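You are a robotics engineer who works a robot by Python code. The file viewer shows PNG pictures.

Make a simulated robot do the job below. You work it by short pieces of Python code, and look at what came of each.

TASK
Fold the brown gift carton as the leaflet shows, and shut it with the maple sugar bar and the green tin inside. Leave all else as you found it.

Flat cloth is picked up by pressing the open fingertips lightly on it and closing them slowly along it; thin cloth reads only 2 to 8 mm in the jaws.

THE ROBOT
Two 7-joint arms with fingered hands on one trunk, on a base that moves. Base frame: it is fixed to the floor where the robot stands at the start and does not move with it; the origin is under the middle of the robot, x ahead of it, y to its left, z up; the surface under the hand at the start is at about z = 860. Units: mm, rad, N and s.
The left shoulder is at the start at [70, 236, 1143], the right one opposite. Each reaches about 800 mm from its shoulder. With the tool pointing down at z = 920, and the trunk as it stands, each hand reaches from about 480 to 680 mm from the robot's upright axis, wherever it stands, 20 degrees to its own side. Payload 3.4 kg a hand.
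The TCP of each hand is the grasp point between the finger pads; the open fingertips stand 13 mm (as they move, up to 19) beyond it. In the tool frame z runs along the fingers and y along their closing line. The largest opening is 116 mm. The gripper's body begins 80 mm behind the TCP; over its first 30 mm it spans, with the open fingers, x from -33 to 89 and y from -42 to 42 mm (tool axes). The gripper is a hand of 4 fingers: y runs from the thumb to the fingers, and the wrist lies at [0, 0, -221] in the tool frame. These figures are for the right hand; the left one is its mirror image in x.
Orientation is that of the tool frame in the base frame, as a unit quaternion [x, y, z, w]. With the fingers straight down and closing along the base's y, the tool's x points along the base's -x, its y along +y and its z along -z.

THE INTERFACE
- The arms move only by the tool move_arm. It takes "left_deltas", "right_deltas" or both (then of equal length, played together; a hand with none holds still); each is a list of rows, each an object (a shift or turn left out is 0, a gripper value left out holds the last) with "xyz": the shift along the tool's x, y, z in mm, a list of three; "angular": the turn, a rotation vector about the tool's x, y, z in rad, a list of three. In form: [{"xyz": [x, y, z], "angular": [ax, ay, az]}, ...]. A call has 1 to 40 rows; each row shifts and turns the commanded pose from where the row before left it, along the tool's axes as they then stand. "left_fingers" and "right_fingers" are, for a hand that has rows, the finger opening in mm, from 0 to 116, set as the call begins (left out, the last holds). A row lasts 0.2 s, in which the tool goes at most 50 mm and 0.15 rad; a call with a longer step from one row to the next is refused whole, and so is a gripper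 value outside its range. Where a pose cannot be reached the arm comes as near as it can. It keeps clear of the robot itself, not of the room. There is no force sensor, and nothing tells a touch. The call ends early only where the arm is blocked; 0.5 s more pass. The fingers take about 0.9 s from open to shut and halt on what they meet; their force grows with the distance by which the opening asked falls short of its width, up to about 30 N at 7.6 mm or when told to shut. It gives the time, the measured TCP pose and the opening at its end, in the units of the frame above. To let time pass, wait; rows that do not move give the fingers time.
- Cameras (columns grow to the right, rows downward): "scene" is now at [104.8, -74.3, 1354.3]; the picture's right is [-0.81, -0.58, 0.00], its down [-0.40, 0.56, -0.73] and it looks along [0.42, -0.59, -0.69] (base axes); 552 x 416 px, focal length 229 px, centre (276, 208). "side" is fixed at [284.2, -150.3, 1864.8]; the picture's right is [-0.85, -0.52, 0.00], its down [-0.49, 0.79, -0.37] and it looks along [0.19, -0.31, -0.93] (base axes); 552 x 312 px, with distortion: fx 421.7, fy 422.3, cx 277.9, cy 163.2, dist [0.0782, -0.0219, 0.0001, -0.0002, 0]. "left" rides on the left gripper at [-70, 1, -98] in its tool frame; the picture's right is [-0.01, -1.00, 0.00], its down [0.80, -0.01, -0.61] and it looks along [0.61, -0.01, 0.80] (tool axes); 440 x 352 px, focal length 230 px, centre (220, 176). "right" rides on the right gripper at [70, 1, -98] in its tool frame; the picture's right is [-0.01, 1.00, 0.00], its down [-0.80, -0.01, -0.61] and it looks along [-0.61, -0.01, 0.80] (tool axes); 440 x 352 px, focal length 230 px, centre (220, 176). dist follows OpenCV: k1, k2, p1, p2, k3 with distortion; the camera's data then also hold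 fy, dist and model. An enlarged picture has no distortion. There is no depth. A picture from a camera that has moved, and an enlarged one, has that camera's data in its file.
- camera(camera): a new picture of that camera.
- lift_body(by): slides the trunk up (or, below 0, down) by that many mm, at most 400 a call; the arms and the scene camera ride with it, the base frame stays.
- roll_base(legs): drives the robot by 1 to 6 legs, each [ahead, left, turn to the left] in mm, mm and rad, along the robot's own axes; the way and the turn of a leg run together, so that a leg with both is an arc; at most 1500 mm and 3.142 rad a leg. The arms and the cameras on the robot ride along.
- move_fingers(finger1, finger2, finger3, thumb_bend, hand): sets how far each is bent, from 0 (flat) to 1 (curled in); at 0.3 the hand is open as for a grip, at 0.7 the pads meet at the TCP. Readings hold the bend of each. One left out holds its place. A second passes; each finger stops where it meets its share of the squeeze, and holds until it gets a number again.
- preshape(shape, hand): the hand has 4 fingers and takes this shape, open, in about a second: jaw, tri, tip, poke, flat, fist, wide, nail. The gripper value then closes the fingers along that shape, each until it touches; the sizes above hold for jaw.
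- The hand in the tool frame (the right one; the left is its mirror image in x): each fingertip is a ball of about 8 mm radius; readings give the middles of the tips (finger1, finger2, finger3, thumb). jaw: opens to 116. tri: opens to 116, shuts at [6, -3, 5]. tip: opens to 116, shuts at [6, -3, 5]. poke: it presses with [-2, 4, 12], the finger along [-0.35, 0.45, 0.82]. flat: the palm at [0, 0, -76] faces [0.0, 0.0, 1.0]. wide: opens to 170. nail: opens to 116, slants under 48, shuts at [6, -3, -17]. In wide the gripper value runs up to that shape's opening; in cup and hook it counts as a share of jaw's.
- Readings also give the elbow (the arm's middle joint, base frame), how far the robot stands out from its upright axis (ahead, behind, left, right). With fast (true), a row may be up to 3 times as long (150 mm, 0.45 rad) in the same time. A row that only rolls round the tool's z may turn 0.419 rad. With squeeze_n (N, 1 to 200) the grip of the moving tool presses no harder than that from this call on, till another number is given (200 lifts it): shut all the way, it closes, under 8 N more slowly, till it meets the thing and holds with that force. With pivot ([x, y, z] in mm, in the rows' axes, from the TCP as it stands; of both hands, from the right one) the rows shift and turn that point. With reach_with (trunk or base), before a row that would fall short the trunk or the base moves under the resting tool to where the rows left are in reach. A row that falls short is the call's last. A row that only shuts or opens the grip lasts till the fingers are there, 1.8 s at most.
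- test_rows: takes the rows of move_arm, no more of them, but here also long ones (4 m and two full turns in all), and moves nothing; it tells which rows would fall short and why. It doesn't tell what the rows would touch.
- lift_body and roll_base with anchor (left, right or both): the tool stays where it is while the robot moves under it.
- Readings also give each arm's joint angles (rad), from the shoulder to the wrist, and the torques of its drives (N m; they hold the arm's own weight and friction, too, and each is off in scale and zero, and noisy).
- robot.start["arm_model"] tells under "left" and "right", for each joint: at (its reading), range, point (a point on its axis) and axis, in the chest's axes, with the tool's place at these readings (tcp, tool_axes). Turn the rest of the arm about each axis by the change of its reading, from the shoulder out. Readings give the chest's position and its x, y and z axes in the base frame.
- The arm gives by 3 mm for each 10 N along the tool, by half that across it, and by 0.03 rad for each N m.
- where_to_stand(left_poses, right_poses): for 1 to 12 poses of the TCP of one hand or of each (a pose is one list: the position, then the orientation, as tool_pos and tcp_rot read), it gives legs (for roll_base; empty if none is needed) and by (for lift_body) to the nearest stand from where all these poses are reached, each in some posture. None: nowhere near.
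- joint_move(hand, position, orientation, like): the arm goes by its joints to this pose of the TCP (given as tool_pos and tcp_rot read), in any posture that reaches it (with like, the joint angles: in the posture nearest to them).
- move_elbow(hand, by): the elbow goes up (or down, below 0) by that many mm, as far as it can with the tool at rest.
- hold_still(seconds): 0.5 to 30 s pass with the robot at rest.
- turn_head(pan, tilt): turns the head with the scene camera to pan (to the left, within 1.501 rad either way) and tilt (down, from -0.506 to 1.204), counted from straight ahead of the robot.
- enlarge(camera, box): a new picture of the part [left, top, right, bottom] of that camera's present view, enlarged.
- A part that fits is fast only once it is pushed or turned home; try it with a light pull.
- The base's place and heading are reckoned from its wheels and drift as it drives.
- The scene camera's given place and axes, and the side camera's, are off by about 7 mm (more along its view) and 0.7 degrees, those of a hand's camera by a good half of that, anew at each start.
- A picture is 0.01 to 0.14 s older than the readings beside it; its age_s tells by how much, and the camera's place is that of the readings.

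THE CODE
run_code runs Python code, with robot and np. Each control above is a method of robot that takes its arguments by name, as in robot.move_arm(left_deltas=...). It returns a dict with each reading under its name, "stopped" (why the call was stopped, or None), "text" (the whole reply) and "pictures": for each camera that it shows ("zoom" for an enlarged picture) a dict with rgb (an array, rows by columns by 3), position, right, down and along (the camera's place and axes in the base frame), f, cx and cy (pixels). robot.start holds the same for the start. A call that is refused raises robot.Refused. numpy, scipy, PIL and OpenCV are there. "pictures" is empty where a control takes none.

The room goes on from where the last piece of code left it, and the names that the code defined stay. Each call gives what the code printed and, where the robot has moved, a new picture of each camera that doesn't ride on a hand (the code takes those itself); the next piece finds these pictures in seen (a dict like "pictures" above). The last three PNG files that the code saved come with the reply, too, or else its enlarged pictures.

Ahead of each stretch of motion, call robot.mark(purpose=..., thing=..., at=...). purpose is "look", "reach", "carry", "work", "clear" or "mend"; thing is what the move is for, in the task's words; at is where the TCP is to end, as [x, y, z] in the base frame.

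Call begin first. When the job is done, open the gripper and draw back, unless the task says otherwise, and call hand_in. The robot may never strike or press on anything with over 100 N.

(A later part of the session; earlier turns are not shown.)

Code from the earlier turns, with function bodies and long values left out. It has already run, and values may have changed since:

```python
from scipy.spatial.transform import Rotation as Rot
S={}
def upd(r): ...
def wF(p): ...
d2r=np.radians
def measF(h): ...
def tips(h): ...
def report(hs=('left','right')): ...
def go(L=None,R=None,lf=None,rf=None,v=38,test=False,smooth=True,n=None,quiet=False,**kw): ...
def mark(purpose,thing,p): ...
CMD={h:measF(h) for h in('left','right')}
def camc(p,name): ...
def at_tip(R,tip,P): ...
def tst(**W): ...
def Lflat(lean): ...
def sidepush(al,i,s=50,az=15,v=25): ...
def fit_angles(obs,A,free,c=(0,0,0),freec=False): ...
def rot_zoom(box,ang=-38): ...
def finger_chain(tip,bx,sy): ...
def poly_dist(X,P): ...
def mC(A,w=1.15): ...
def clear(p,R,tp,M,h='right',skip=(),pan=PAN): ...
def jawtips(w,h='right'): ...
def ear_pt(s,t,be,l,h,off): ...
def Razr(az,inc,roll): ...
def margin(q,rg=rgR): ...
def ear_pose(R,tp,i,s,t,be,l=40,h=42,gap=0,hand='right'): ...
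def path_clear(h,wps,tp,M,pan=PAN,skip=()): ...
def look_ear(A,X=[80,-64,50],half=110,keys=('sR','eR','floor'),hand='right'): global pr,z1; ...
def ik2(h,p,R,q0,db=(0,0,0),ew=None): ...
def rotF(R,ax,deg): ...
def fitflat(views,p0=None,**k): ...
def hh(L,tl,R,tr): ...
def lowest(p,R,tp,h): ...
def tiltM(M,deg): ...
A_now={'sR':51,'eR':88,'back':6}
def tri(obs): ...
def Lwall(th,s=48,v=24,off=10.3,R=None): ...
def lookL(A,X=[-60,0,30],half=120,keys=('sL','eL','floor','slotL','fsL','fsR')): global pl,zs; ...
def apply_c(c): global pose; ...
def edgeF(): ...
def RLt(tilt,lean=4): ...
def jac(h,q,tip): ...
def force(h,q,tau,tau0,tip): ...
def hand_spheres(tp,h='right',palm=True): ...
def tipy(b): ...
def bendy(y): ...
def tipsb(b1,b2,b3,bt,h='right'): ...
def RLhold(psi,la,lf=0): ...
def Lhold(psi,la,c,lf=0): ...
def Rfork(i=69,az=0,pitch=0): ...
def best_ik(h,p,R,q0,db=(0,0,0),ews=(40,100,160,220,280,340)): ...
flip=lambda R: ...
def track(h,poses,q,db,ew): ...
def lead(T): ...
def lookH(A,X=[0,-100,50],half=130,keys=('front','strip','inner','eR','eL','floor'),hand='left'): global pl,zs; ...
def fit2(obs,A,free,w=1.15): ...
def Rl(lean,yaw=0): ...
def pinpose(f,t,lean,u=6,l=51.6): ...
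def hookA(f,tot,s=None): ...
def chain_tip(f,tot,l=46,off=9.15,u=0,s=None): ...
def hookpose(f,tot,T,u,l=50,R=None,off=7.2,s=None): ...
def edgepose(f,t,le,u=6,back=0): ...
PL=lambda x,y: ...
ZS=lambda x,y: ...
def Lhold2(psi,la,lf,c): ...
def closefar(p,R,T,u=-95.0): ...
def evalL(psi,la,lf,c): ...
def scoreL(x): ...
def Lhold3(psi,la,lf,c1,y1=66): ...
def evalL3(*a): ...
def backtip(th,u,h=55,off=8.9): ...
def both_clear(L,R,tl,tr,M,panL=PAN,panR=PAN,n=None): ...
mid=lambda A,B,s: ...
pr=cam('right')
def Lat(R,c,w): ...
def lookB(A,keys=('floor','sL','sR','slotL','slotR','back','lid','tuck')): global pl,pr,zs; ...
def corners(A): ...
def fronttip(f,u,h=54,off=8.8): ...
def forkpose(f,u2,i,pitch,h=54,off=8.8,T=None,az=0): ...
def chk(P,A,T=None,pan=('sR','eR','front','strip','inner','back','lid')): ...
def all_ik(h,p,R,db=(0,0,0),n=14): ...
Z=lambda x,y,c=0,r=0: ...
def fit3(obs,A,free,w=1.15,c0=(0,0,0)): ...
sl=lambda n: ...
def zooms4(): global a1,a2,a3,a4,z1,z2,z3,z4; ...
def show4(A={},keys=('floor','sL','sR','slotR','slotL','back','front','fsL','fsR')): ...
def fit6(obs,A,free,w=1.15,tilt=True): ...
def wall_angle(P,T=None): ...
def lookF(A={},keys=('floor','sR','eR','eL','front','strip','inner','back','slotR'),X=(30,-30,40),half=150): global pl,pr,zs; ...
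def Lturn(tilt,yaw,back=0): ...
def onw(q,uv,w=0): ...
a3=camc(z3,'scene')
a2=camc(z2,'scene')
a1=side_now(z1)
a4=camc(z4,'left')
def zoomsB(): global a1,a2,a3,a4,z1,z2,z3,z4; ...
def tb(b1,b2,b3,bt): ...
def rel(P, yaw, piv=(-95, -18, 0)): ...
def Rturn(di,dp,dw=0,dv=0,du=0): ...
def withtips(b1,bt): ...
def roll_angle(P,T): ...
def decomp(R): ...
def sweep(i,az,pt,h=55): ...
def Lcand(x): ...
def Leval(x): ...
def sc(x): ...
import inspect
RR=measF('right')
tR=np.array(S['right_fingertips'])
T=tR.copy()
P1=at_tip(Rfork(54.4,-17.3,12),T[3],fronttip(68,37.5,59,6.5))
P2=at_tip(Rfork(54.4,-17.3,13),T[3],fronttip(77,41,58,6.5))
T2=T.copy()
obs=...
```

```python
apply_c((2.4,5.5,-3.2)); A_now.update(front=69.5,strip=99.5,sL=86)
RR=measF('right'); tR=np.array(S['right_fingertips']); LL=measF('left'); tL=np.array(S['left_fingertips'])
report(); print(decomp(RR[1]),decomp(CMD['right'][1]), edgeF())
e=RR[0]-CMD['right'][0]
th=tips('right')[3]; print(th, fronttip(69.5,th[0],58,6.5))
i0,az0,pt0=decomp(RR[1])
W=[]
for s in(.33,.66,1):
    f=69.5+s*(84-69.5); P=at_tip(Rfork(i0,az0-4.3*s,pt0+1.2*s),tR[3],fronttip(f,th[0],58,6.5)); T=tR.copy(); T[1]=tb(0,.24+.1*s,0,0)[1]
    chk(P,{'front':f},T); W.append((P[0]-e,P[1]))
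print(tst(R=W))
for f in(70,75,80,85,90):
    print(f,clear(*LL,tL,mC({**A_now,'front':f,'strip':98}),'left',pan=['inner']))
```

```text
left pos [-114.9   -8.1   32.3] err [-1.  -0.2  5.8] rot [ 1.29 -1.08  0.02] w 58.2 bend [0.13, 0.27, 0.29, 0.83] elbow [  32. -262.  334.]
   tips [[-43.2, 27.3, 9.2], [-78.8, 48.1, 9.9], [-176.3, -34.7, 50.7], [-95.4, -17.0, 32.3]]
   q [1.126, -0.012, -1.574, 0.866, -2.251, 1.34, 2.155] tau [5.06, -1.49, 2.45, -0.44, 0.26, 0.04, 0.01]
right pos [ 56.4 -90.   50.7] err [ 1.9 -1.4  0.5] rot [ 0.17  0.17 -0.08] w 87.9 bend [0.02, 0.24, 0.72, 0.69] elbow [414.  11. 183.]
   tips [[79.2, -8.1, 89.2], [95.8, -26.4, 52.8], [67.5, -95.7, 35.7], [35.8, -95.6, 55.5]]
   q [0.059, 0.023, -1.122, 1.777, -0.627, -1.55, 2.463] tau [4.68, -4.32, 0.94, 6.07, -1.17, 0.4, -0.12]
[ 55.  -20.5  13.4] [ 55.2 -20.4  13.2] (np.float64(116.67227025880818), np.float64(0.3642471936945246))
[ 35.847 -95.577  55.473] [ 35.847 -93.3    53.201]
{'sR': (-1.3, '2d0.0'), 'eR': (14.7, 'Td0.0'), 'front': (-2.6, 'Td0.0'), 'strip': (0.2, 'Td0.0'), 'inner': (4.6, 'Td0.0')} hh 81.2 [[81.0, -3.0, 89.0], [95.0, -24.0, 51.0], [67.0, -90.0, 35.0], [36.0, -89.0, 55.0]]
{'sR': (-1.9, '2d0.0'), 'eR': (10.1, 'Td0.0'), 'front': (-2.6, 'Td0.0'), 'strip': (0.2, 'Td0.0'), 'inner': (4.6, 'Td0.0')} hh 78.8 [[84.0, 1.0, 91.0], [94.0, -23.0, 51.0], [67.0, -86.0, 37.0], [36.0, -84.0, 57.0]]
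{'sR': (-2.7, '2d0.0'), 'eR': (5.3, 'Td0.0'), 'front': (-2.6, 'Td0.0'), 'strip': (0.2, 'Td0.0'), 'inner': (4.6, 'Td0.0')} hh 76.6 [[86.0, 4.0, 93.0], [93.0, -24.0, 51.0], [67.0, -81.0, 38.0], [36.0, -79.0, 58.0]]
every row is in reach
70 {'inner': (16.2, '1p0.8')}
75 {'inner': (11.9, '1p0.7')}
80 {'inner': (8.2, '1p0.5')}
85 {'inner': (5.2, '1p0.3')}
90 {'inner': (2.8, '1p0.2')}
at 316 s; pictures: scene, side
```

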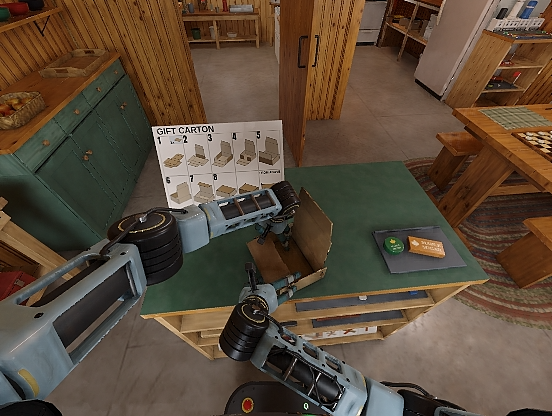

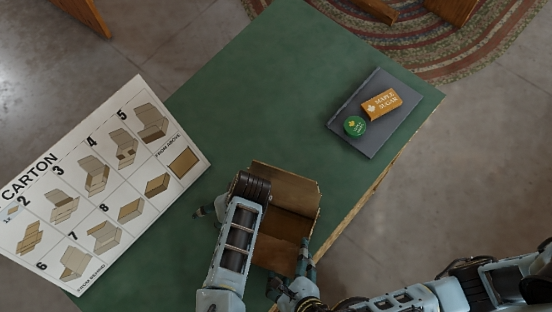

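```python
W=[]
for s in(.33,.66,1):
    f=69.5+s*(84-69.5); P=at_tip(Rfork(i0,az0-4.0*s,pt0+1.2*s),tR[3],fronttip(f,th[0]+.5*s,61-1.5*s,7.9)); W.append((P[0]-e,P[1]))
pl_,Rl_=CMD['left']
mark('work','brown gift carton: front wall',W[-1][0])
go(L=[(pl_+[0.5,0,-4],Rl_)],n=2)
upd(robot.move_fingers(thumb_bend=.85,hand='left'))
upd(robot.move_fingers(finger2=.45,hand='right')); report()
go(R=W,v=3.5)
report(['left'])
lookF({'front':84,'sL':89}); zoomsB(); show4(keys=())
```

```text
t 316.9 2 rows
left pos [-114.6   -8.4   31.8] err [-1.3 -0.4  9.3] rot [ 1.86 -1.27  0.09] w 57.7 bend [0.13, 0.27, 0.29, 0.83] elbow [  30. -266.  339.]
   tips [[-42.9, 27.4, 9.3], [-78.5, 48.1, 10.1], [-176.1, -35.2, 49.7], [-95.1, -17.2, 31.8]]
   q [1.124, -0.01, -1.571, 0.862, -2.248, 1.332, 2.152] tau [2.27, -1.01, 0.62, 0.05, 0.47, 0.03, -0.13]
left pos [-116.3   -9.8   31.2] err [-2.9 -1.8  8.7] rot [ 2.05 -1.31 -0.31] w 55.6 bend [0.12, 0.26, 0.29, 0.86] elbow [  32. -271.  336.]
   tips [[-43.5, 26.8, 9.6], [-78.2, 47.5, 11.0], [-178.0, -36.3, 49.0], [-93.5, -16.4, 32.5]]
   q [1.122, 0.0, -1.571, 0.874, -2.25, 1.325, 2.152] tau [2.6, -2.32, 0.88, 0.2, 0.62, -0.06, -0.02]
right pos [ 56.3 -90.   50.6] err [ 1.8 -1.4  0.4] rot [ 0.3   0.24 -0.1 ] w 85.7 bend [0.02, 0.25, 0.72, 0.7] elbow [414.  11. 183.]
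   tips [[79.1, -8.3, 89.3], [95.3, -27.7, 53.7], [67.4, -95.8, 35.5], [35.9, -93.4, 56.6]]
   q [0.059, 0.023, -1.122, 1.777, -0.627, -1.55, 2.463] tau [4.99, -5.6, 0.36, 5.62, -0.9, 0.5, -0.14]
t 320.7 7 rows
right pos [ 58.  -77.   54.4] err [ 2.8 -1.7  0.4] rot [ 0.24 -0.11 -0.02] w 83.7 bend [0.02, 0.28, 0.72, 0.71] elbow [412.   8. 179.]
   tips [[86.8, 2.1, 94.6], [99.0, -18.7, 56.8], [68.5, -83.1, 39.0], [38.8, -77.4, 62.4]]
   q [0.058, 0.014, -1.108, 1.77, -0.67, -1.583, 2.496] tau [5.71, -4.32, 1.35, 6.47, -1.47, 0.56, -0.19]
left pos [-115.4   -8.3   30.6] err [-2.1 -0.4  8.1] rot [ 2.23 -1.1   0.02] w 54.6 bend [0.11, 0.26, 0.29, 0.88] elbow [  31. -270.  335.]
   tips [[-41.6, 28.2, 8.8], [-77.7, 49.3, 10.5], [-176.9, -35.2, 48.5], [-90.8, -12.8, 33.0]]
   q [1.122, -0.003, -1.571, 0.871, -2.251, 1.325, 2.157] tau [2.93, -1.61, 0.3, -0.34, 0.46, 0.44, -0.17]
at 321 s; pictures: scene, side, a.png, b.png
```

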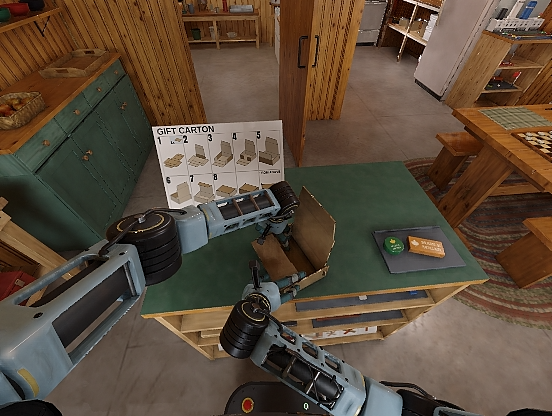

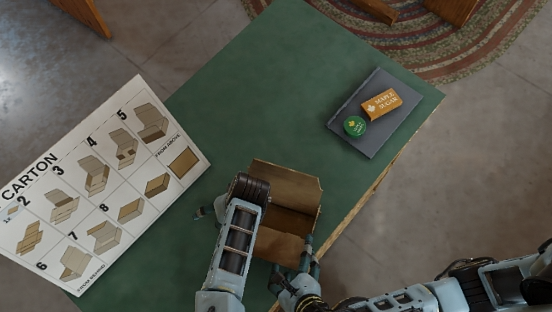

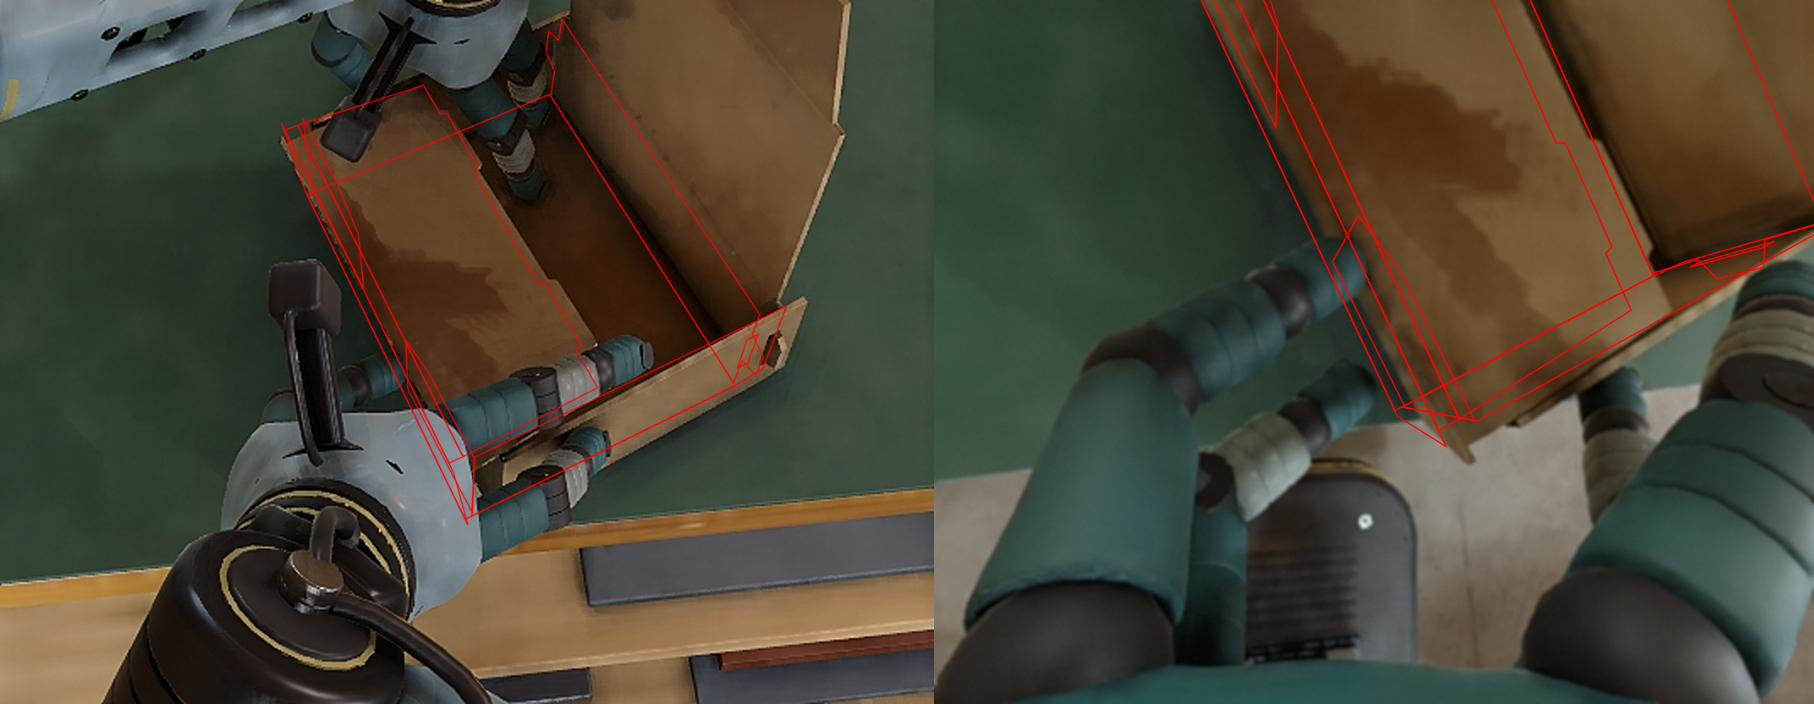

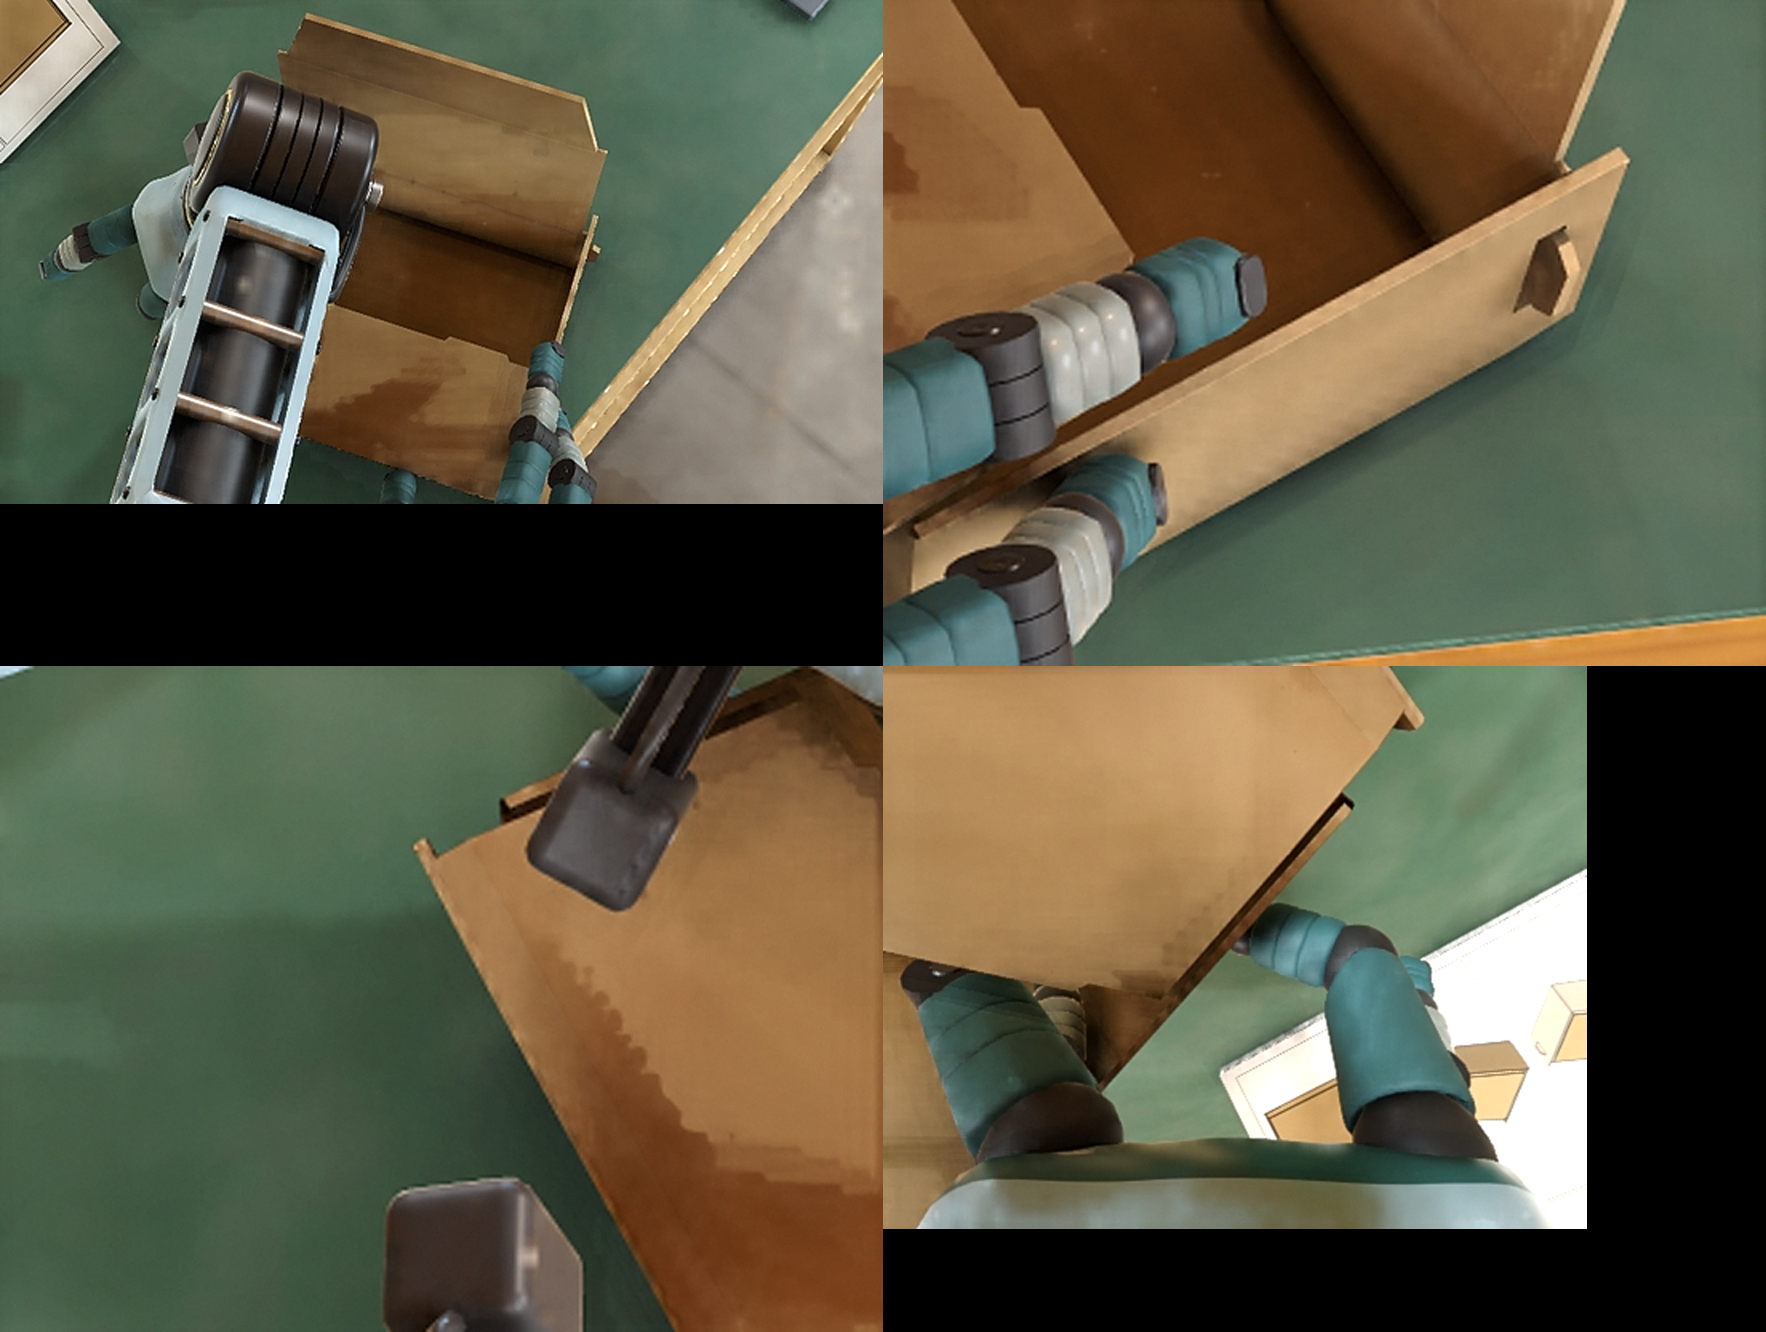

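```python
obs=[(a2,('sR',2),Z(1623,153,1,0)),(a2,('sR',1),Z(915,535,1,0)),(a2,('inner',7),Z(1040,110,1,0)),
 (a3,('front',1),Z(420,845,0,1)),(a3,('sL',1),Z(503,803,0,1)),
 (a1,('sR',2),Z(596,217,0,0)),(a1,('lid',2),Z(604,153,0,0)),(a1,('tuck',2),Z(584,99,0,0)),(a1,('tuck',1),Z(308,16,0,0)),(a1,('inner',7),Z(450,338,0,0)),(a1,('inner',8),Z(508,355,0,0)),
 (a4,('sL',1),Z(1348,804,1,1)),(a4,('inner',1),Z(1164,999,1,1)),(a4,('front',1),Z(1418,723,1,1)),
 (camc(pr,'right'),('front',2),PL(1470,460)),(camc(pr,'right'),('sR',1),PL(1515,425))]
x,MM=fit6(obs,A_now,['front','strip','back','sL','sR'],tilt=False)
x,MM=fit6(obs,A_now,['front','strip','back','sL','sR'],tilt=True)
print(S['right_fingertips'],S['left_fingertips'])
```

```text
{'front': 79.7, 'strip': 95.7, 'back': 87.8, 'sL': 87.7, 'sR': 88.8} [ 2.7  5.3 -2.4  0.   0.   0. ] res [-0.3 -0.5 -0.6 -0.1 -2.1 -2.4 -0.7 -0.9 -1.1 -0.5  1.1 -1.2  2.4  0.1  1.5  1.   0.5 -0.1 -1.  -1.7 -0.8 -0.6 -0.5 -1.  -0.3 -1.2 -2.2 -0.7 -0.1 -0.   0.6
  0.4]
{'front': 79.4, 'strip': 94.8, 'back': 88.4, 'sL': 87.4, 'sR': 89.2} [ 3.4  4.2 -2.3 -1.1 -0.4 -0.9] res [-0.7  0.3 -0.7 -0.8 -2.2 -2.6 -0.7 -0.8 -0.9 -0.7  0.9 -0.7  1.8  0.2  0.6  0.6  0.1 -0.2 -1.  -1.6 -0.6 -0.5 -0.7 -0.7 -0.4 -1.3 -2.2 -0.9  0.3  0.4  1.
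  0.2]
[[18.6, 90.9, -9.6], [-18.5, 68.8, 2.6], [-18.8, -4.6, 3.1], [19.3, -6.4, 4.0]] [[-19.5, 82.8, -4.4], [19.2, 69.0, 3.4], [19.0, -66.7, 3.7], [-18.2, 14.6, -9.4]]
at 321 s; pictures: none, as the robot has not moved
```

```python
apply_c((3.0,4.9,-2.35)); A_now.update(front=79.6,strip=95.3,sL=87.5,sR=89)
RR=measF('right'); tR=np.array(S['right_fingertips']); LL=measF('left'); tL=np.array(S['left_fingertips'])
report(); print(decomp(RR[1]),edgeF())
print({k:v for k,v in robot.start['arm_model']['right'].items() if k!='x'} if False else '')
am=robot.start['arm_model']['right']; print(type(am), [j['range'] for j in am['joints']] if 'joints' in am else am)
i0,az0,pt0=decomp(RR[1])
A90={'front':90,'strip':92}
PA=at_tip(Rfork(i0,az0,pt0),tR[3],fronttip(90,32,57,7.8)); chk(PA,A90,tR)
T=tR.copy(); T[1]=tb(0,0,0,0)[1]
for i,az,pt,u in[(i0,az0,pt0,32),(62,-26,17,31),(68,-20,19,29),(72,-12,20,26),(72,-6,18,22)]:
    P=at_tip(Rfork(i,az,pt),tR[3],fronttip(90,u,56,7.8)); chk(P,A90,T); print('    wrist',(P[0]+P[1]@[0,0,-221]).round(0))
print('L wrist',(LL[0]+LL[1]@[0,0,-221]).round(0),'elbow',wF(S['left_elbow']).round(0))
print(clear(*LL,tL,mC({**A_now,**A90}),'left',pan=['inner']))
```

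```text
left pos [-118.8   -8.4   30.6] err [-2.1 -0.3  8.1] rot [ 2.18 -1.19  0.02] w 54.6 bend [0.11, 0.26, 0.29, 0.88] elbow [  17. -276.  335.]
   tips [[-43.6, 25.1, 8.8], [-78.9, 47.6, 10.5], [-181.4, -32.7, 48.5], [-94.4, -13.8, 33.0]]
   q [1.122, -0.003, -1.571, 0.871, -2.251, 1.325, 2.157] tau [2.93, -1.61, 0.3, -0.34, 0.46, 0.44, -0.17]
right pos [ 51.6 -84.1  54.4] err [ 2.7 -1.9  0.4] rot [ 0.23 -0.12 -0.02] w 83.7 bend [0.02, 0.28, 0.72, 0.71] elbow [409. -14. 179.]
   tips [[83.6, -6.3, 94.6], [94.9, -27.5, 56.8], [61.8, -90.6, 39.0], [32.4, -83.7, 62.4]]
   q [0.058, 0.014, -1.108, 1.77, -0.67, -1.583, 2.496] tau [5.71, -4.32, 1.35, 6.47, -1.47, 0.56, -0.19]
[ 55.8 -26.8  15.2] (np.float64(117.30778826471607), np.float64(0.41143561350300834))

<class 'dict'> {'at': [0.30439, 1.91358, -0.00122, 1.97048, -1.14267, 1.72072, 1.94918], 'range': [[-1.15192, 2.96706], [-0.40143, 2.56563], [-2.56563, 2.56563], [0.03491, 2.51327], [-2.86234, 2.86234], [-2.00713, 2.00713], [-3.00197, 3.00197]], 'point': [[67.5, -167.2, 0.5], [67.5, -234.1, 0.7], [59.1, -311.3, 27.1], [67.1, -491.5, 97.4], [164.2, -480.8, 124.0], [353.6, -405.2, 155.3], [353.8, -405.3, 100.3]], 'axis': [[0.0, -1.0, 0.0018], [-0.9534, -0.0005, -0.3018], [-0.1014, -0.9413, 0.322], [-0.2832, 0.3376, 0.8977], [0.918, 0.3663, 0.1518], [-0.3701, 0.929, -0.0037], [0.0037, -0.0025, -1.0]], 'slides': [False, False, False, False, False, False, False], 'tcp': [354.5, -405.7, -66.1], 'tool_axes': [[-1.0, -0.0008, -0.0037], [-0.0008, 1.0, -0.0025], [0.0037, -0.0025, -1.0]]}
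{'sR': (-1.8, '2d0.0'), 'eR': (0.5, 'Td0.0'), 'front': (-1.3, 'Td0.0'), 'strip': (1.8, 'Td0.0'), 'inner': (6.7, 'Td0.0')} hh 74.2 [[83.0, 3.0, 90.0], [95.0, -19.0, 53.0], [61.0, -82.0, 35.0], [32.0, -75.0, 58.0]]
{'sR': (15.0, '1d0.0'), 'eR': (0.4, 'Td0.0'), 'front': (-1.3, 'Td0.0'), 'strip': (2.5, 'Td0.0'), 'inner': (7.2, 'Td0.0')} hh 74.8 [[83.0, 3.0, 89.0], [112.0, -5.0, 67.0], [61.0, -82.0, 34.0], [32.0, -75.0, 57.0]]
    wrist [ 162. -177.  211.]
{'sR': (15.8, '2d0.0'), 'eR': (0.4, 'Td0.0'), 'front': (-1.3, 'Td0.0'), 'strip': (2.5, 'Td0.0'), 'inner': (7.2, 'Td0.0')} hh 71.2 [[80.0, 3.0, 93.0], [111.0, -6.0, 74.0], [62.0, -82.0, 37.0], [31.0, -75.0, 57.0]]
    wrist [ 144. -176.  224.]
{'sR': (12.9, '2d0.0'), 'eR': (0.4, 'Td0.0'), 'front': (-1.3, 'Td0.0'), 'strip': (2.5, 'Td0.0'), 'inner': (7.2, 'Td0.0')} hh 60.4 [[68.0, 6.0, 98.0], [101.0, -1.0, 83.0], [63.0, -80.0, 41.0], [29.0, -75.0, 57.0]]
    wrist [ 127. -168.  238.]
{'sR': (15.1, '2d0.0'), 'eR': (0.6, 'Td0.0'), 'front': (-1.3, 'Td0.0'), 'strip': (2.5, 'Td0.0'), 'inner': (7.2, 'Td0.0')} hh 52.3 [[51.0, 9.0, 101.0], [87.0, 7.0, 90.0], [62.0, -76.0, 45.0], [26.0, -75.0, 57.0]]
    wrist [ 113. -157.  249.]
{'sR': (18.0, '2d0.0'), 'eR': (-0.3, '3d0.0'), 'front': (-2.7, '3d0.0'), 'strip': (2.5, 'Td0.0'), 'inner': (7.2, 'Td0.0')} hh 48.7 [[37.0, 13.0, 99.0], [73.0, 13.0, 89.0], [59.0, -73.0, 46.0], [22.0, -75.0, 57.0]]
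    wrist [ 110. -142.  254.]
L wrist [-51.   5. 241.] elbow [  17. -276.  335.]
{'inner': (-3.8, '1p0.3')}
at 321 s; pictures: none, as the robot has not moved
```

```python
tl=tips('left'); ax=tl[0]-tl[1]; ax[2]=0; ax/=np.linalg.norm(ax); print(ax, LL[1].round(2))
for axis,name in((ax,'line'),(np.array([1,0,0]),'u')):
  for a in(0,-3,-5,-7):
    Q=Rot.from_rotvec(axis*d2r(a)).as_matrix(); c=(tl[0]+tl[1])/2; P=(c+Q@(LL[0]-c),Q@LL[1])
    print(name,a,clear(*P,tL,mC({**A_now,**A90}),'left',pan=['inner','lid','tuck','back','sL']),(P[0]+tL@P[1].T).round(0).tolist())
for f in(80,83,86,88,90): print(f,[clear(*LL,tL,mC({**A_now,'front':f,'strip':s}),'left',pan=['inner'])['inner'] for s in(92,95,100,105)])
X,r,lab=hand_spheres(tL,'left'); X=LL[0]+X@LL[1].T
for x_,r_,l_ in zip(X,r,lab):
    if l_.startswith('1'): print(l_,x_.round(0),round(r_,1))
```

```text
[ 0.843 -0.538  0.   ] [[-0.58  0.76 -0.31]
 [ 0.8   0.59 -0.06]
 [ 0.13 -0.28 -0.95]]
line 0 {'inner': (-3.8, '1p0.3'), 'lid': (16.9, '2p0.2'), 'tuck': (22.5, 'wrist'), 'back': (10.4, '2d0.0'), 'sL': (-2.4, 'Td0.0')} [[-44.0, 25.0, 9.0], [-79.0, 48.0, 10.0], [-181.0, -33.0, 49.0], [-94.0, -14.0, 33.0]]
line -3 {'inner': (-1.3, '1p0.3'), 'lid': (14.5, '2p0.2'), 'tuck': (12.3, 'wrist'), 'back': (10.3, '2d0.0'), 'sL': (-3.3, 'Td0.0')} [[-44.0, 25.0, 9.0], [-79.0, 48.0, 10.0], [-180.0, -31.0, 55.0], [-94.0, -13.0, 36.0]]
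line -5 {'inner': (0.5, '1p0.3'), 'lid': (12.9, '2p0.2'), 'tuck': (5.4, 'wrist'), 'back': (10.3, '2d0.0'), 'sL': (-3.9, 'Td0.0')} [[-44.0, 25.0, 9.0], [-79.0, 48.0, 10.0], [-179.0, -29.0, 59.0], [-93.0, -12.0, 38.0]]
line -7 {'inner': (2.2, '1p0.3'), 'lid': (11.3, '2p0.2'), 'tuck': (-1.5, 'wrist'), 'back': (10.1, '2d1.0'), 'sL': (-4.5, 'Td0.0')} [[-44.0, 25.0, 9.0], [-79.0, 48.0, 10.0], [-178.0, -28.0, 63.0], [-93.0, -11.0, 40.0]]
u 0 {'inner': (-3.8, '1p0.3'), 'lid': (16.9, '2p0.2'), 'tuck': (22.5, 'wrist'), 'back': (10.4, '2d0.0'), 'sL': (-2.4, 'Td0.0')} [[-44.0, 25.0, 9.0], [-79.0, 48.0, 10.0], [-181.0, -33.0, 49.0], [-94.0, -14.0, 33.0]]
u -3 {'inner': (-0.6, '1p0.3'), 'lid': (14.1, '2p0.2'), 'tuck': (10.4, 'wrist'), 'back': (10.3, '2d0.0'), 'sL': (-2.5, 'Td0.0')} [[-44.0, 25.0, 9.0], [-79.0, 48.0, 10.0], [-181.0, -31.0, 52.0], [-94.0, -13.0, 36.0]]
u -5 {'inner': (1.6, '1p0.3'), 'lid': (12.3, '2p0.2'), 'tuck': (2.2, 'wrist'), 'back': (10.3, '2d0.0'), 'sL': (-2.6, 'Td0.0')} [[-44.0, 25.0, 10.0], [-79.0, 48.0, 9.0], [-181.0, -29.0, 54.0], [-94.0, -12.0, 37.0]]
u -7 {'inner': (3.8, '1p0.3'), 'lid': (10.5, '2p0.2'), 'tuck': (-6.0, 'wrist'), 'back': (9.2, '2d1.0'), 'sL': (-2.7, 'Td0.0')} [[-44.0, 25.0, 10.0], [-79.0, 48.0, 9.0], [-181.0, -27.0, 57.0], [-94.0, -11.0, 39.0]]
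80 [(2.4, '1p0.7'), (3.5, '1p0.5'), (6.0, '1p0.5'), (8.4, '1p0.3')]
83 [(0.1, '1p0.5'), (1.6, '1p0.5'), (3.9, '1p0.3'), (7.1, '1p0.2')]
86 [(-1.3, '1p0.5'), (-0.3, '1p0.3'), (2.9, '1p0.2'), (5.9, '1p0.2')]
88 [(-2.9, '1p0.3'), (-1.2, '1p0.3'), (1.6, '1p0.2'), (5.7, '1p0.2')]
90 [(-3.8, '1p0.3'), (-1.9, '1p0.2'), (1.1, '1p0.2'), (5.5, '1d1.0')]
1d0.0 [-44.  25.   9.] 8.0
1d0.1 [-44.  24.  15.] 8.1
1d0.3 [-44.  23.  22.] 8.3
1d0.4 [-45.  21.  28.] 8.4
1d0.6 [-45.  20.  34.] 8.6
1d0.7 [-45.  19.  41.] 8.7
1d0.9 [-46.  18.  47.] 8.9
1d1.0 [-46.  16.  53.] 9.0
1p0.2 [-49.  13.  61.] 10.0
1p0.3 [-52.  10.  68.] 10.0
1p0.5 [-55.   7.  75.] 10.0
1p0.7 [-57.   4.  82.] 10.0
1p0.8 [-60.   0.  89.] 10.0
1p1.0 [-63.  -3.  96.] 10.0
at 321 s; pictures: none, as the robot has not moved
```

```python
e=RR[0]-CMD['right'][0]
pl_,Rl_=CMD['left']; c=(tl[0]+tl[1])/2-(LL[0]-pl_); Q=Rot.from_rotvec([d2r(-3),0,0]).as_matrix(); PLn=(c+Q@(pl_-c),Q@Rl_)
PA=at_tip(Rfork(i0,az0+1,pt0),tR[3],fronttip(88,32,57,7.8)); PA=(PA[0]-np.array([1.0,-1.5,.4]),PA[1])
print(PA[0]-CMD['right'][0]); print(tst(L=[PLn],R=[PA]))
mark('work','brown gift carton: front wall',PA[0])
upd(robot.move_fingers(finger2=.23,hand='right')); report()
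go(L=[PLn],R=[PA],n=5)
lookF({'front':88,'strip':93}); zoomsB(); show4(keys=())
```

```text
[ 1.315  6.956 -4.447]
every row is in reach
left pos [-118.8   -8.2   30.5] err [-2.  -0.1  8. ] rot [ 2.18 -1.19  0.02] w 53.9 bend [0.11, 0.26, 0.29, 0.88] elbow [  15. -275.  337.]
   tips [[-43.6, 25.3, 8.7], [-78.8, 47.8, 10.4], [-181.3, -32.5, 48.4], [-94.5, -14.7, 33.4]]
   q [1.122, -0.002, -1.571, 0.874, -2.253, 1.323, 2.159] tau [3.17, -1.33, 0.63, -0.58, 0.46, 0.32, -0.23]
right pos [ 51.8 -83.9  55. ] err [ 3.  -1.6  1. ] rot [ 0.44 -0.19 -0.09] w 88.7 bend [0.02, 0.28, 0.72, 0.68] elbow [409. -14. 179.]
   tips [[83.9, -6.2, 95.5], [96.3, -28.3, 57.8], [62.1, -90.3, 39.6], [30.0, -87.4, 60.2]]
   q [0.058, 0.014, -1.108, 1.768, -0.674, -1.585, 2.494] tau [3.91, -5.12, -0.28, 5.88, -0.61, 0.83, -0.04]
t 323.6 5 rows
left pos [-117.9   -6.3   34.7] err [-1.1  0.6  9.9] rot [ 2.1  -1.06  0.37] w 55.6 bend [0.14, 0.27, 0.29, 0.84] elbow [  27. -258.  340.]
   tips [[-45.4, 25.1, 9.7], [-79.2, 47.4, 10.6], [-180.2, -30.0, 54.0], [-96.4, -15.2, 35.2]]
   q [1.131, -0.079, -1.576, 0.759, -2.241, 1.354, 2.117] tau [3.09, -0.43, -0.54, -1.44, 0.34, 0.95, -0.31]
right pos [ 53.6 -78.   52.8] err [ 3.4 -2.7  3.2] rot [ 0.72  0.12 -0.19] w 88.2 bend [0.02, 0.31, 0.72, 0.69] elbow [414.  -7. 181.]
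   tips [[84.5, -0.3, 94.1], [94.6, -23.7, 54.5], [64.0, -84.2, 37.4], [32.2, -82.1, 58.4]]
   q [0.054, 0.035, -1.105, 1.777, -0.668, -1.571, 2.485] tau [4.6, -2.59, 2.17, 4.57, -0.96, 0.51, -0.2]
at 324 s; pictures: scene, side, a.png, b.png
```

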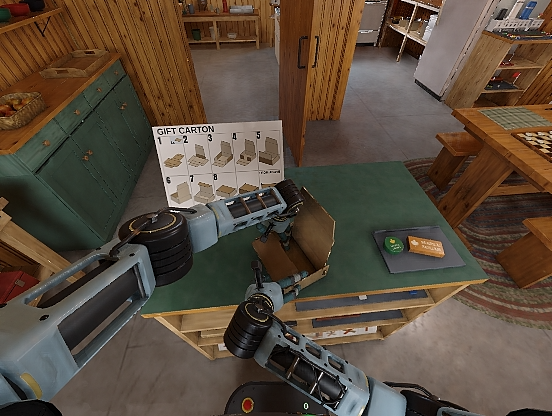

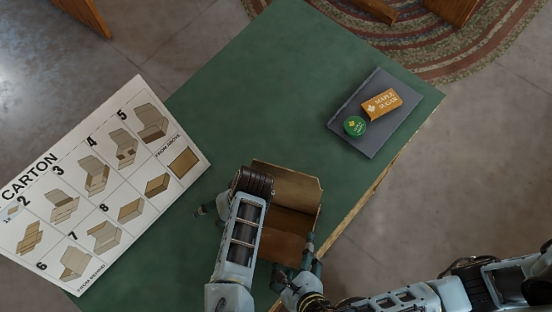

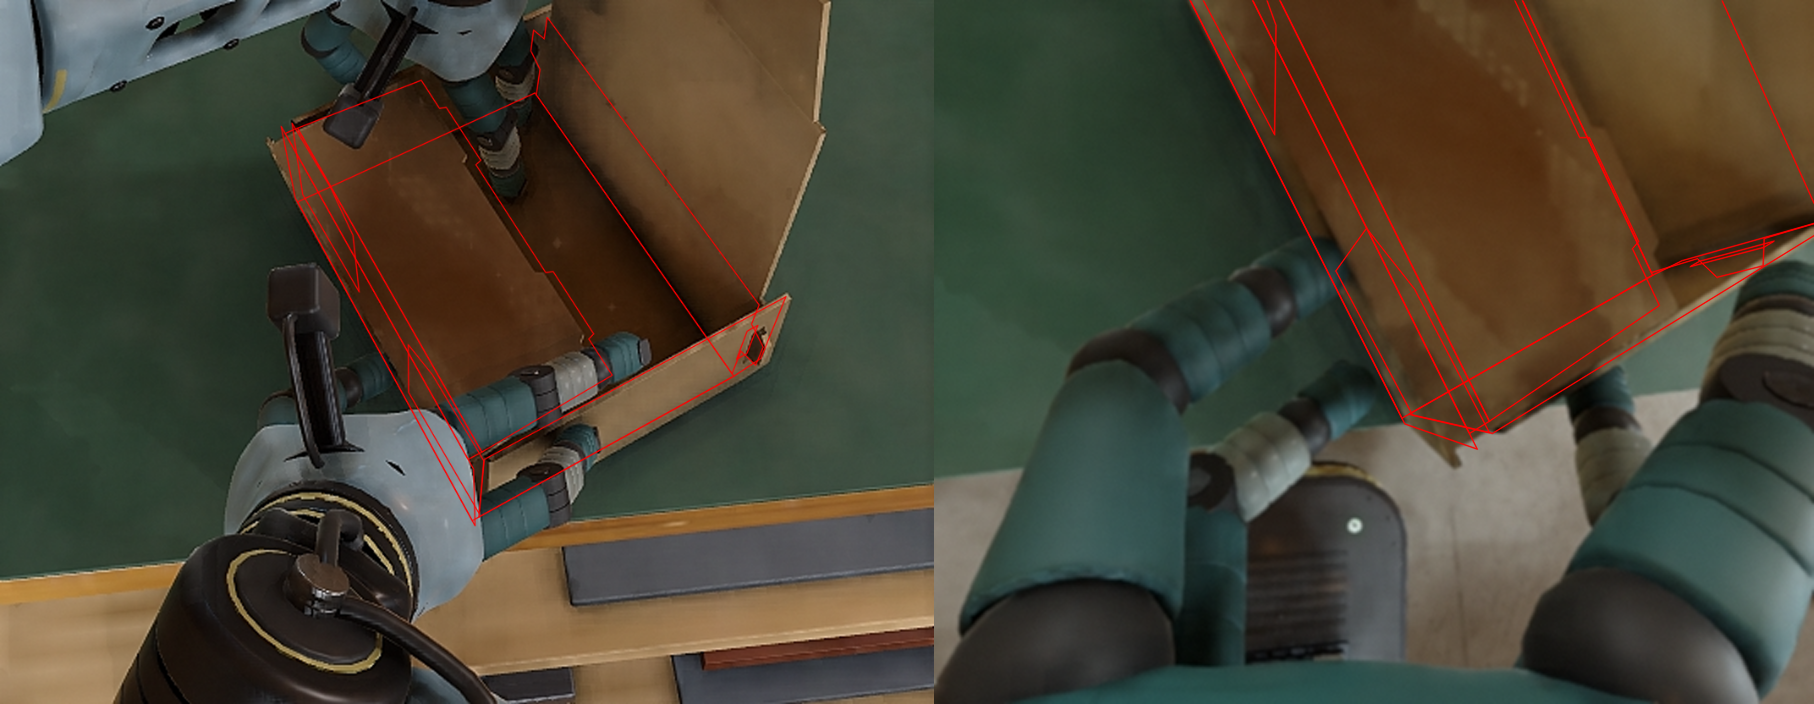

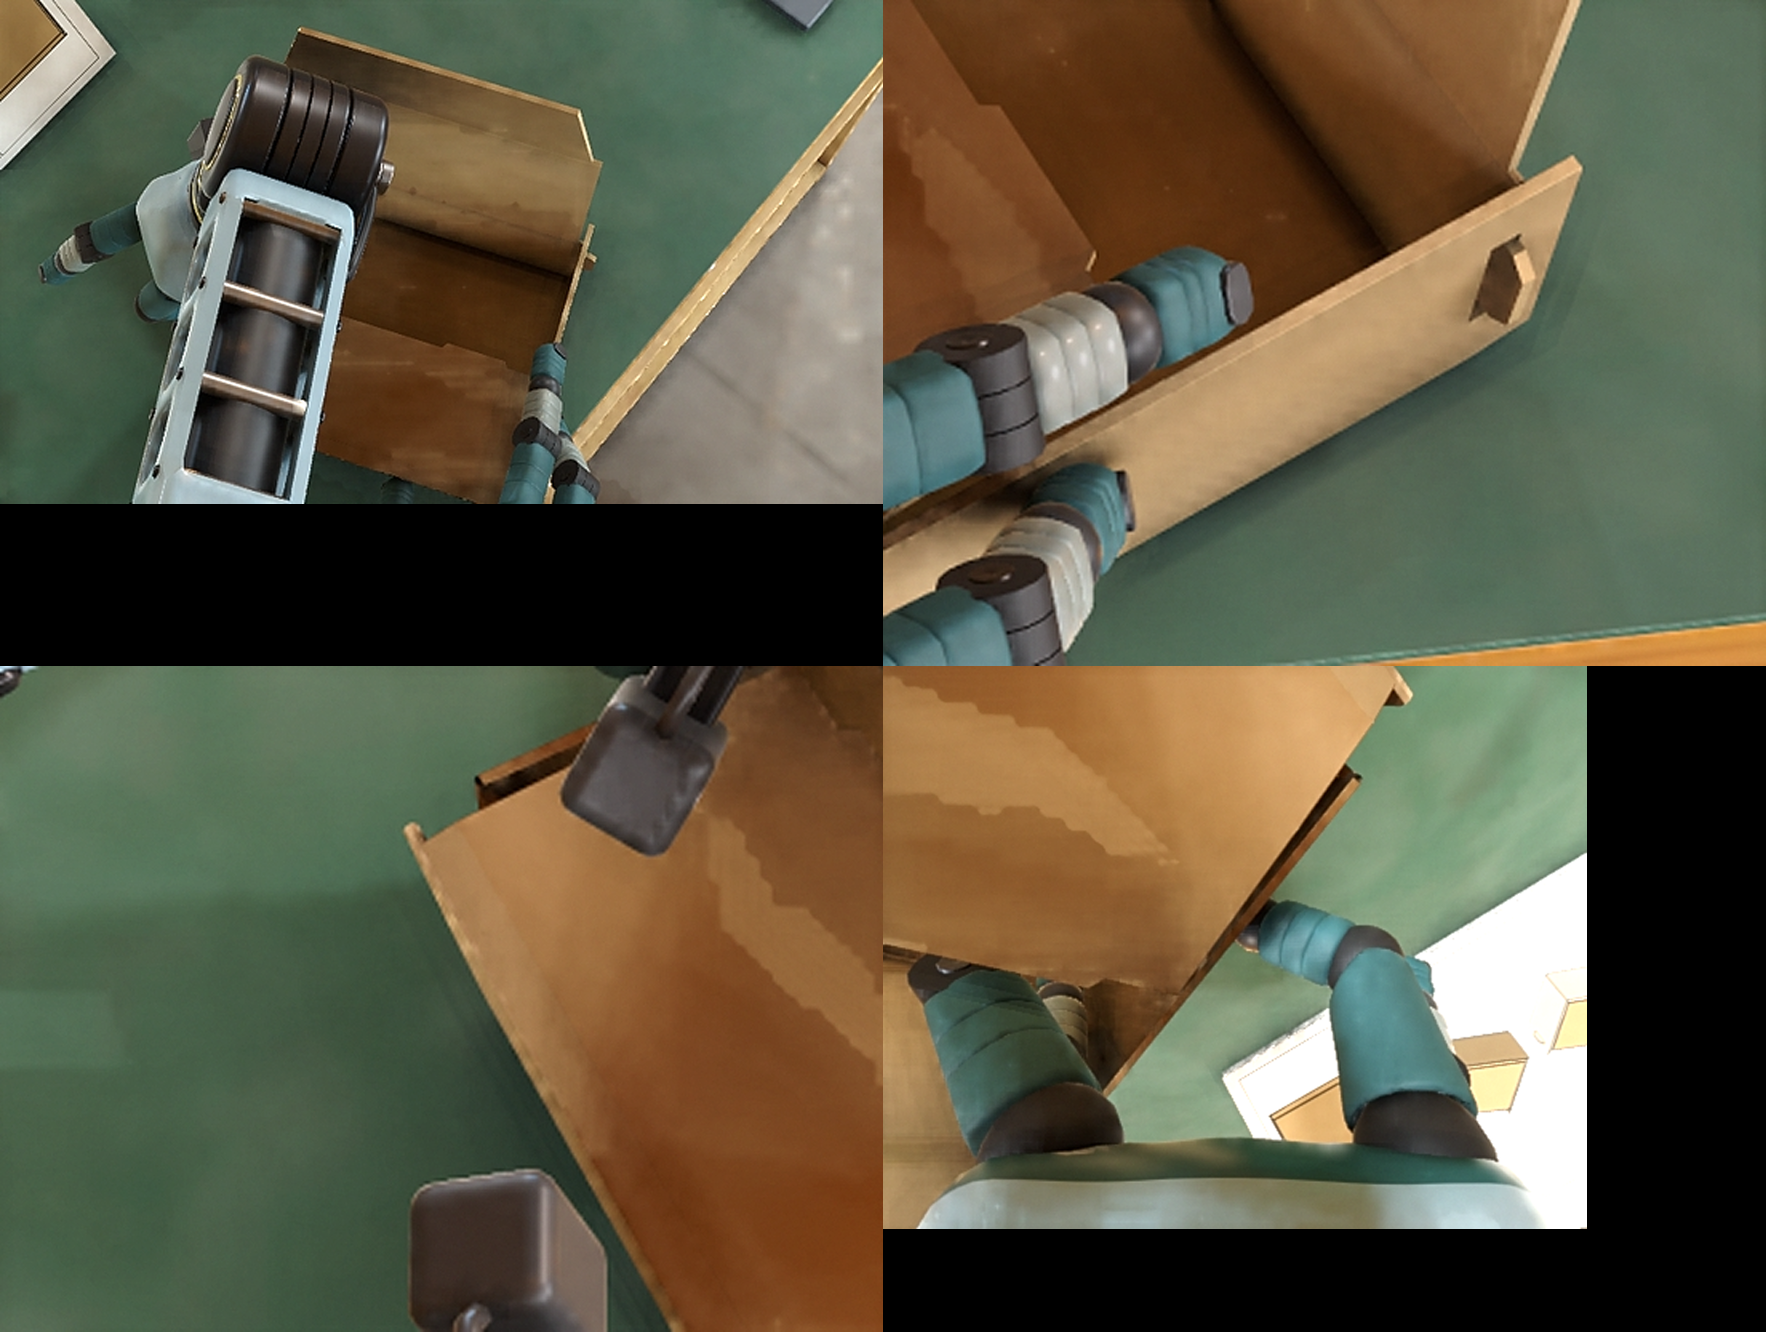

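```python
RR=measF('right'); tR=np.array(S['right_fingertips']); LL=measF('left'); tL=np.array(S['left_fingertips'])
i0,az0,pt0=decomp(RR[1]); print(i0,az0,pt0)
e0=np.array([.8,-1.0,.4])
W=[]
for i,v_,pt in[(61,-80.5,15.5),(66,-76.5,16)]:
    P=at_tip(Rfork(i,az0,pt),tR[3],[31.5,v_,57.5]); T=tR.copy(); T[1]=tb(0,.25,0,0)[1]; chk(P,{'front':88,'strip':93},T); W.append((P[0]-e0,P[1]))
print(tst(R=W))
mark('work','brown gift carton: front wall',W[-1][0])
go(R=W,n=7); report(['left'])
lookF({'front':88,'strip':93}); zoomsB(); show4(keys=())
```

```text
55.7 -26.0 15.9
{'sR': (1.8, '2d0.0'), 'eR': (6.2, 'Td0.0'), 'front': (2.6, 'Td0.0'), 'strip': (4.9, 'Td0.0'), 'inner': (8.1, '2d0.0')} hh 74.7 [[83.0, 2.0, 93.0], [98.0, -19.0, 58.0], [65.0, -84.0, 39.0], [32.0, -80.0, 58.0]]
{'sR': (2.8, '2d0.0'), 'eR': (2.2, 'Td0.0'), 'front': (-1.4, 'Td0.0'), 'strip': (1.9, 'Td0.0'), 'inner': (6.6, 'Td0.0')} hh 64.3 [[82.0, 6.0, 95.0], [99.0, -17.0, 61.0], [66.0, -82.0, 42.0], [32.0, -76.0, 58.0]]
every row is in reach
t 325.5 7 rows
right pos [ 55.5 -74.6  56.4] err [ 2.7 -1.9  1.7] rot [0.2  0.07 0.15] w 87.7 bend [0.02, 0.23, 0.72, 0.69] elbow [397. -17. 182.]
   tips [[83.4, 4.8, 96.5], [102.7, -16.8, 65.0], [67.8, -82.4, 43.2], [33.4, -77.5, 58.9]]
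   q [0.087, -0.035, -1.018, 1.773, -0.532, -1.702, 2.375] tau [5.15, -3.88, 1.23, 4.48, -0.82, -0.08, 0.01]
left pos [-118.2   -6.2   34.6] err [-1.5  0.8  9.8] rot [ 2.1  -1.25  0.16] w 55.1 bend [0.15, 0.27, 0.29, 0.84] elbow [  28. -259.  339.]
   tips [[-45.6, 25.1, 9.8], [-79.2, 47.4, 10.6], [-180.8, -29.6, 53.7], [-96.8, -15.1, 35.1]]
   q [1.133, -0.077, -1.574, 0.764, -2.239, 1.358, 2.115] tau [2.71, -0.73, 0.15, -0.99, 0.25, 0.5, -0.24]
at 326 s; pictures: scene, side, a.png, b.png
```

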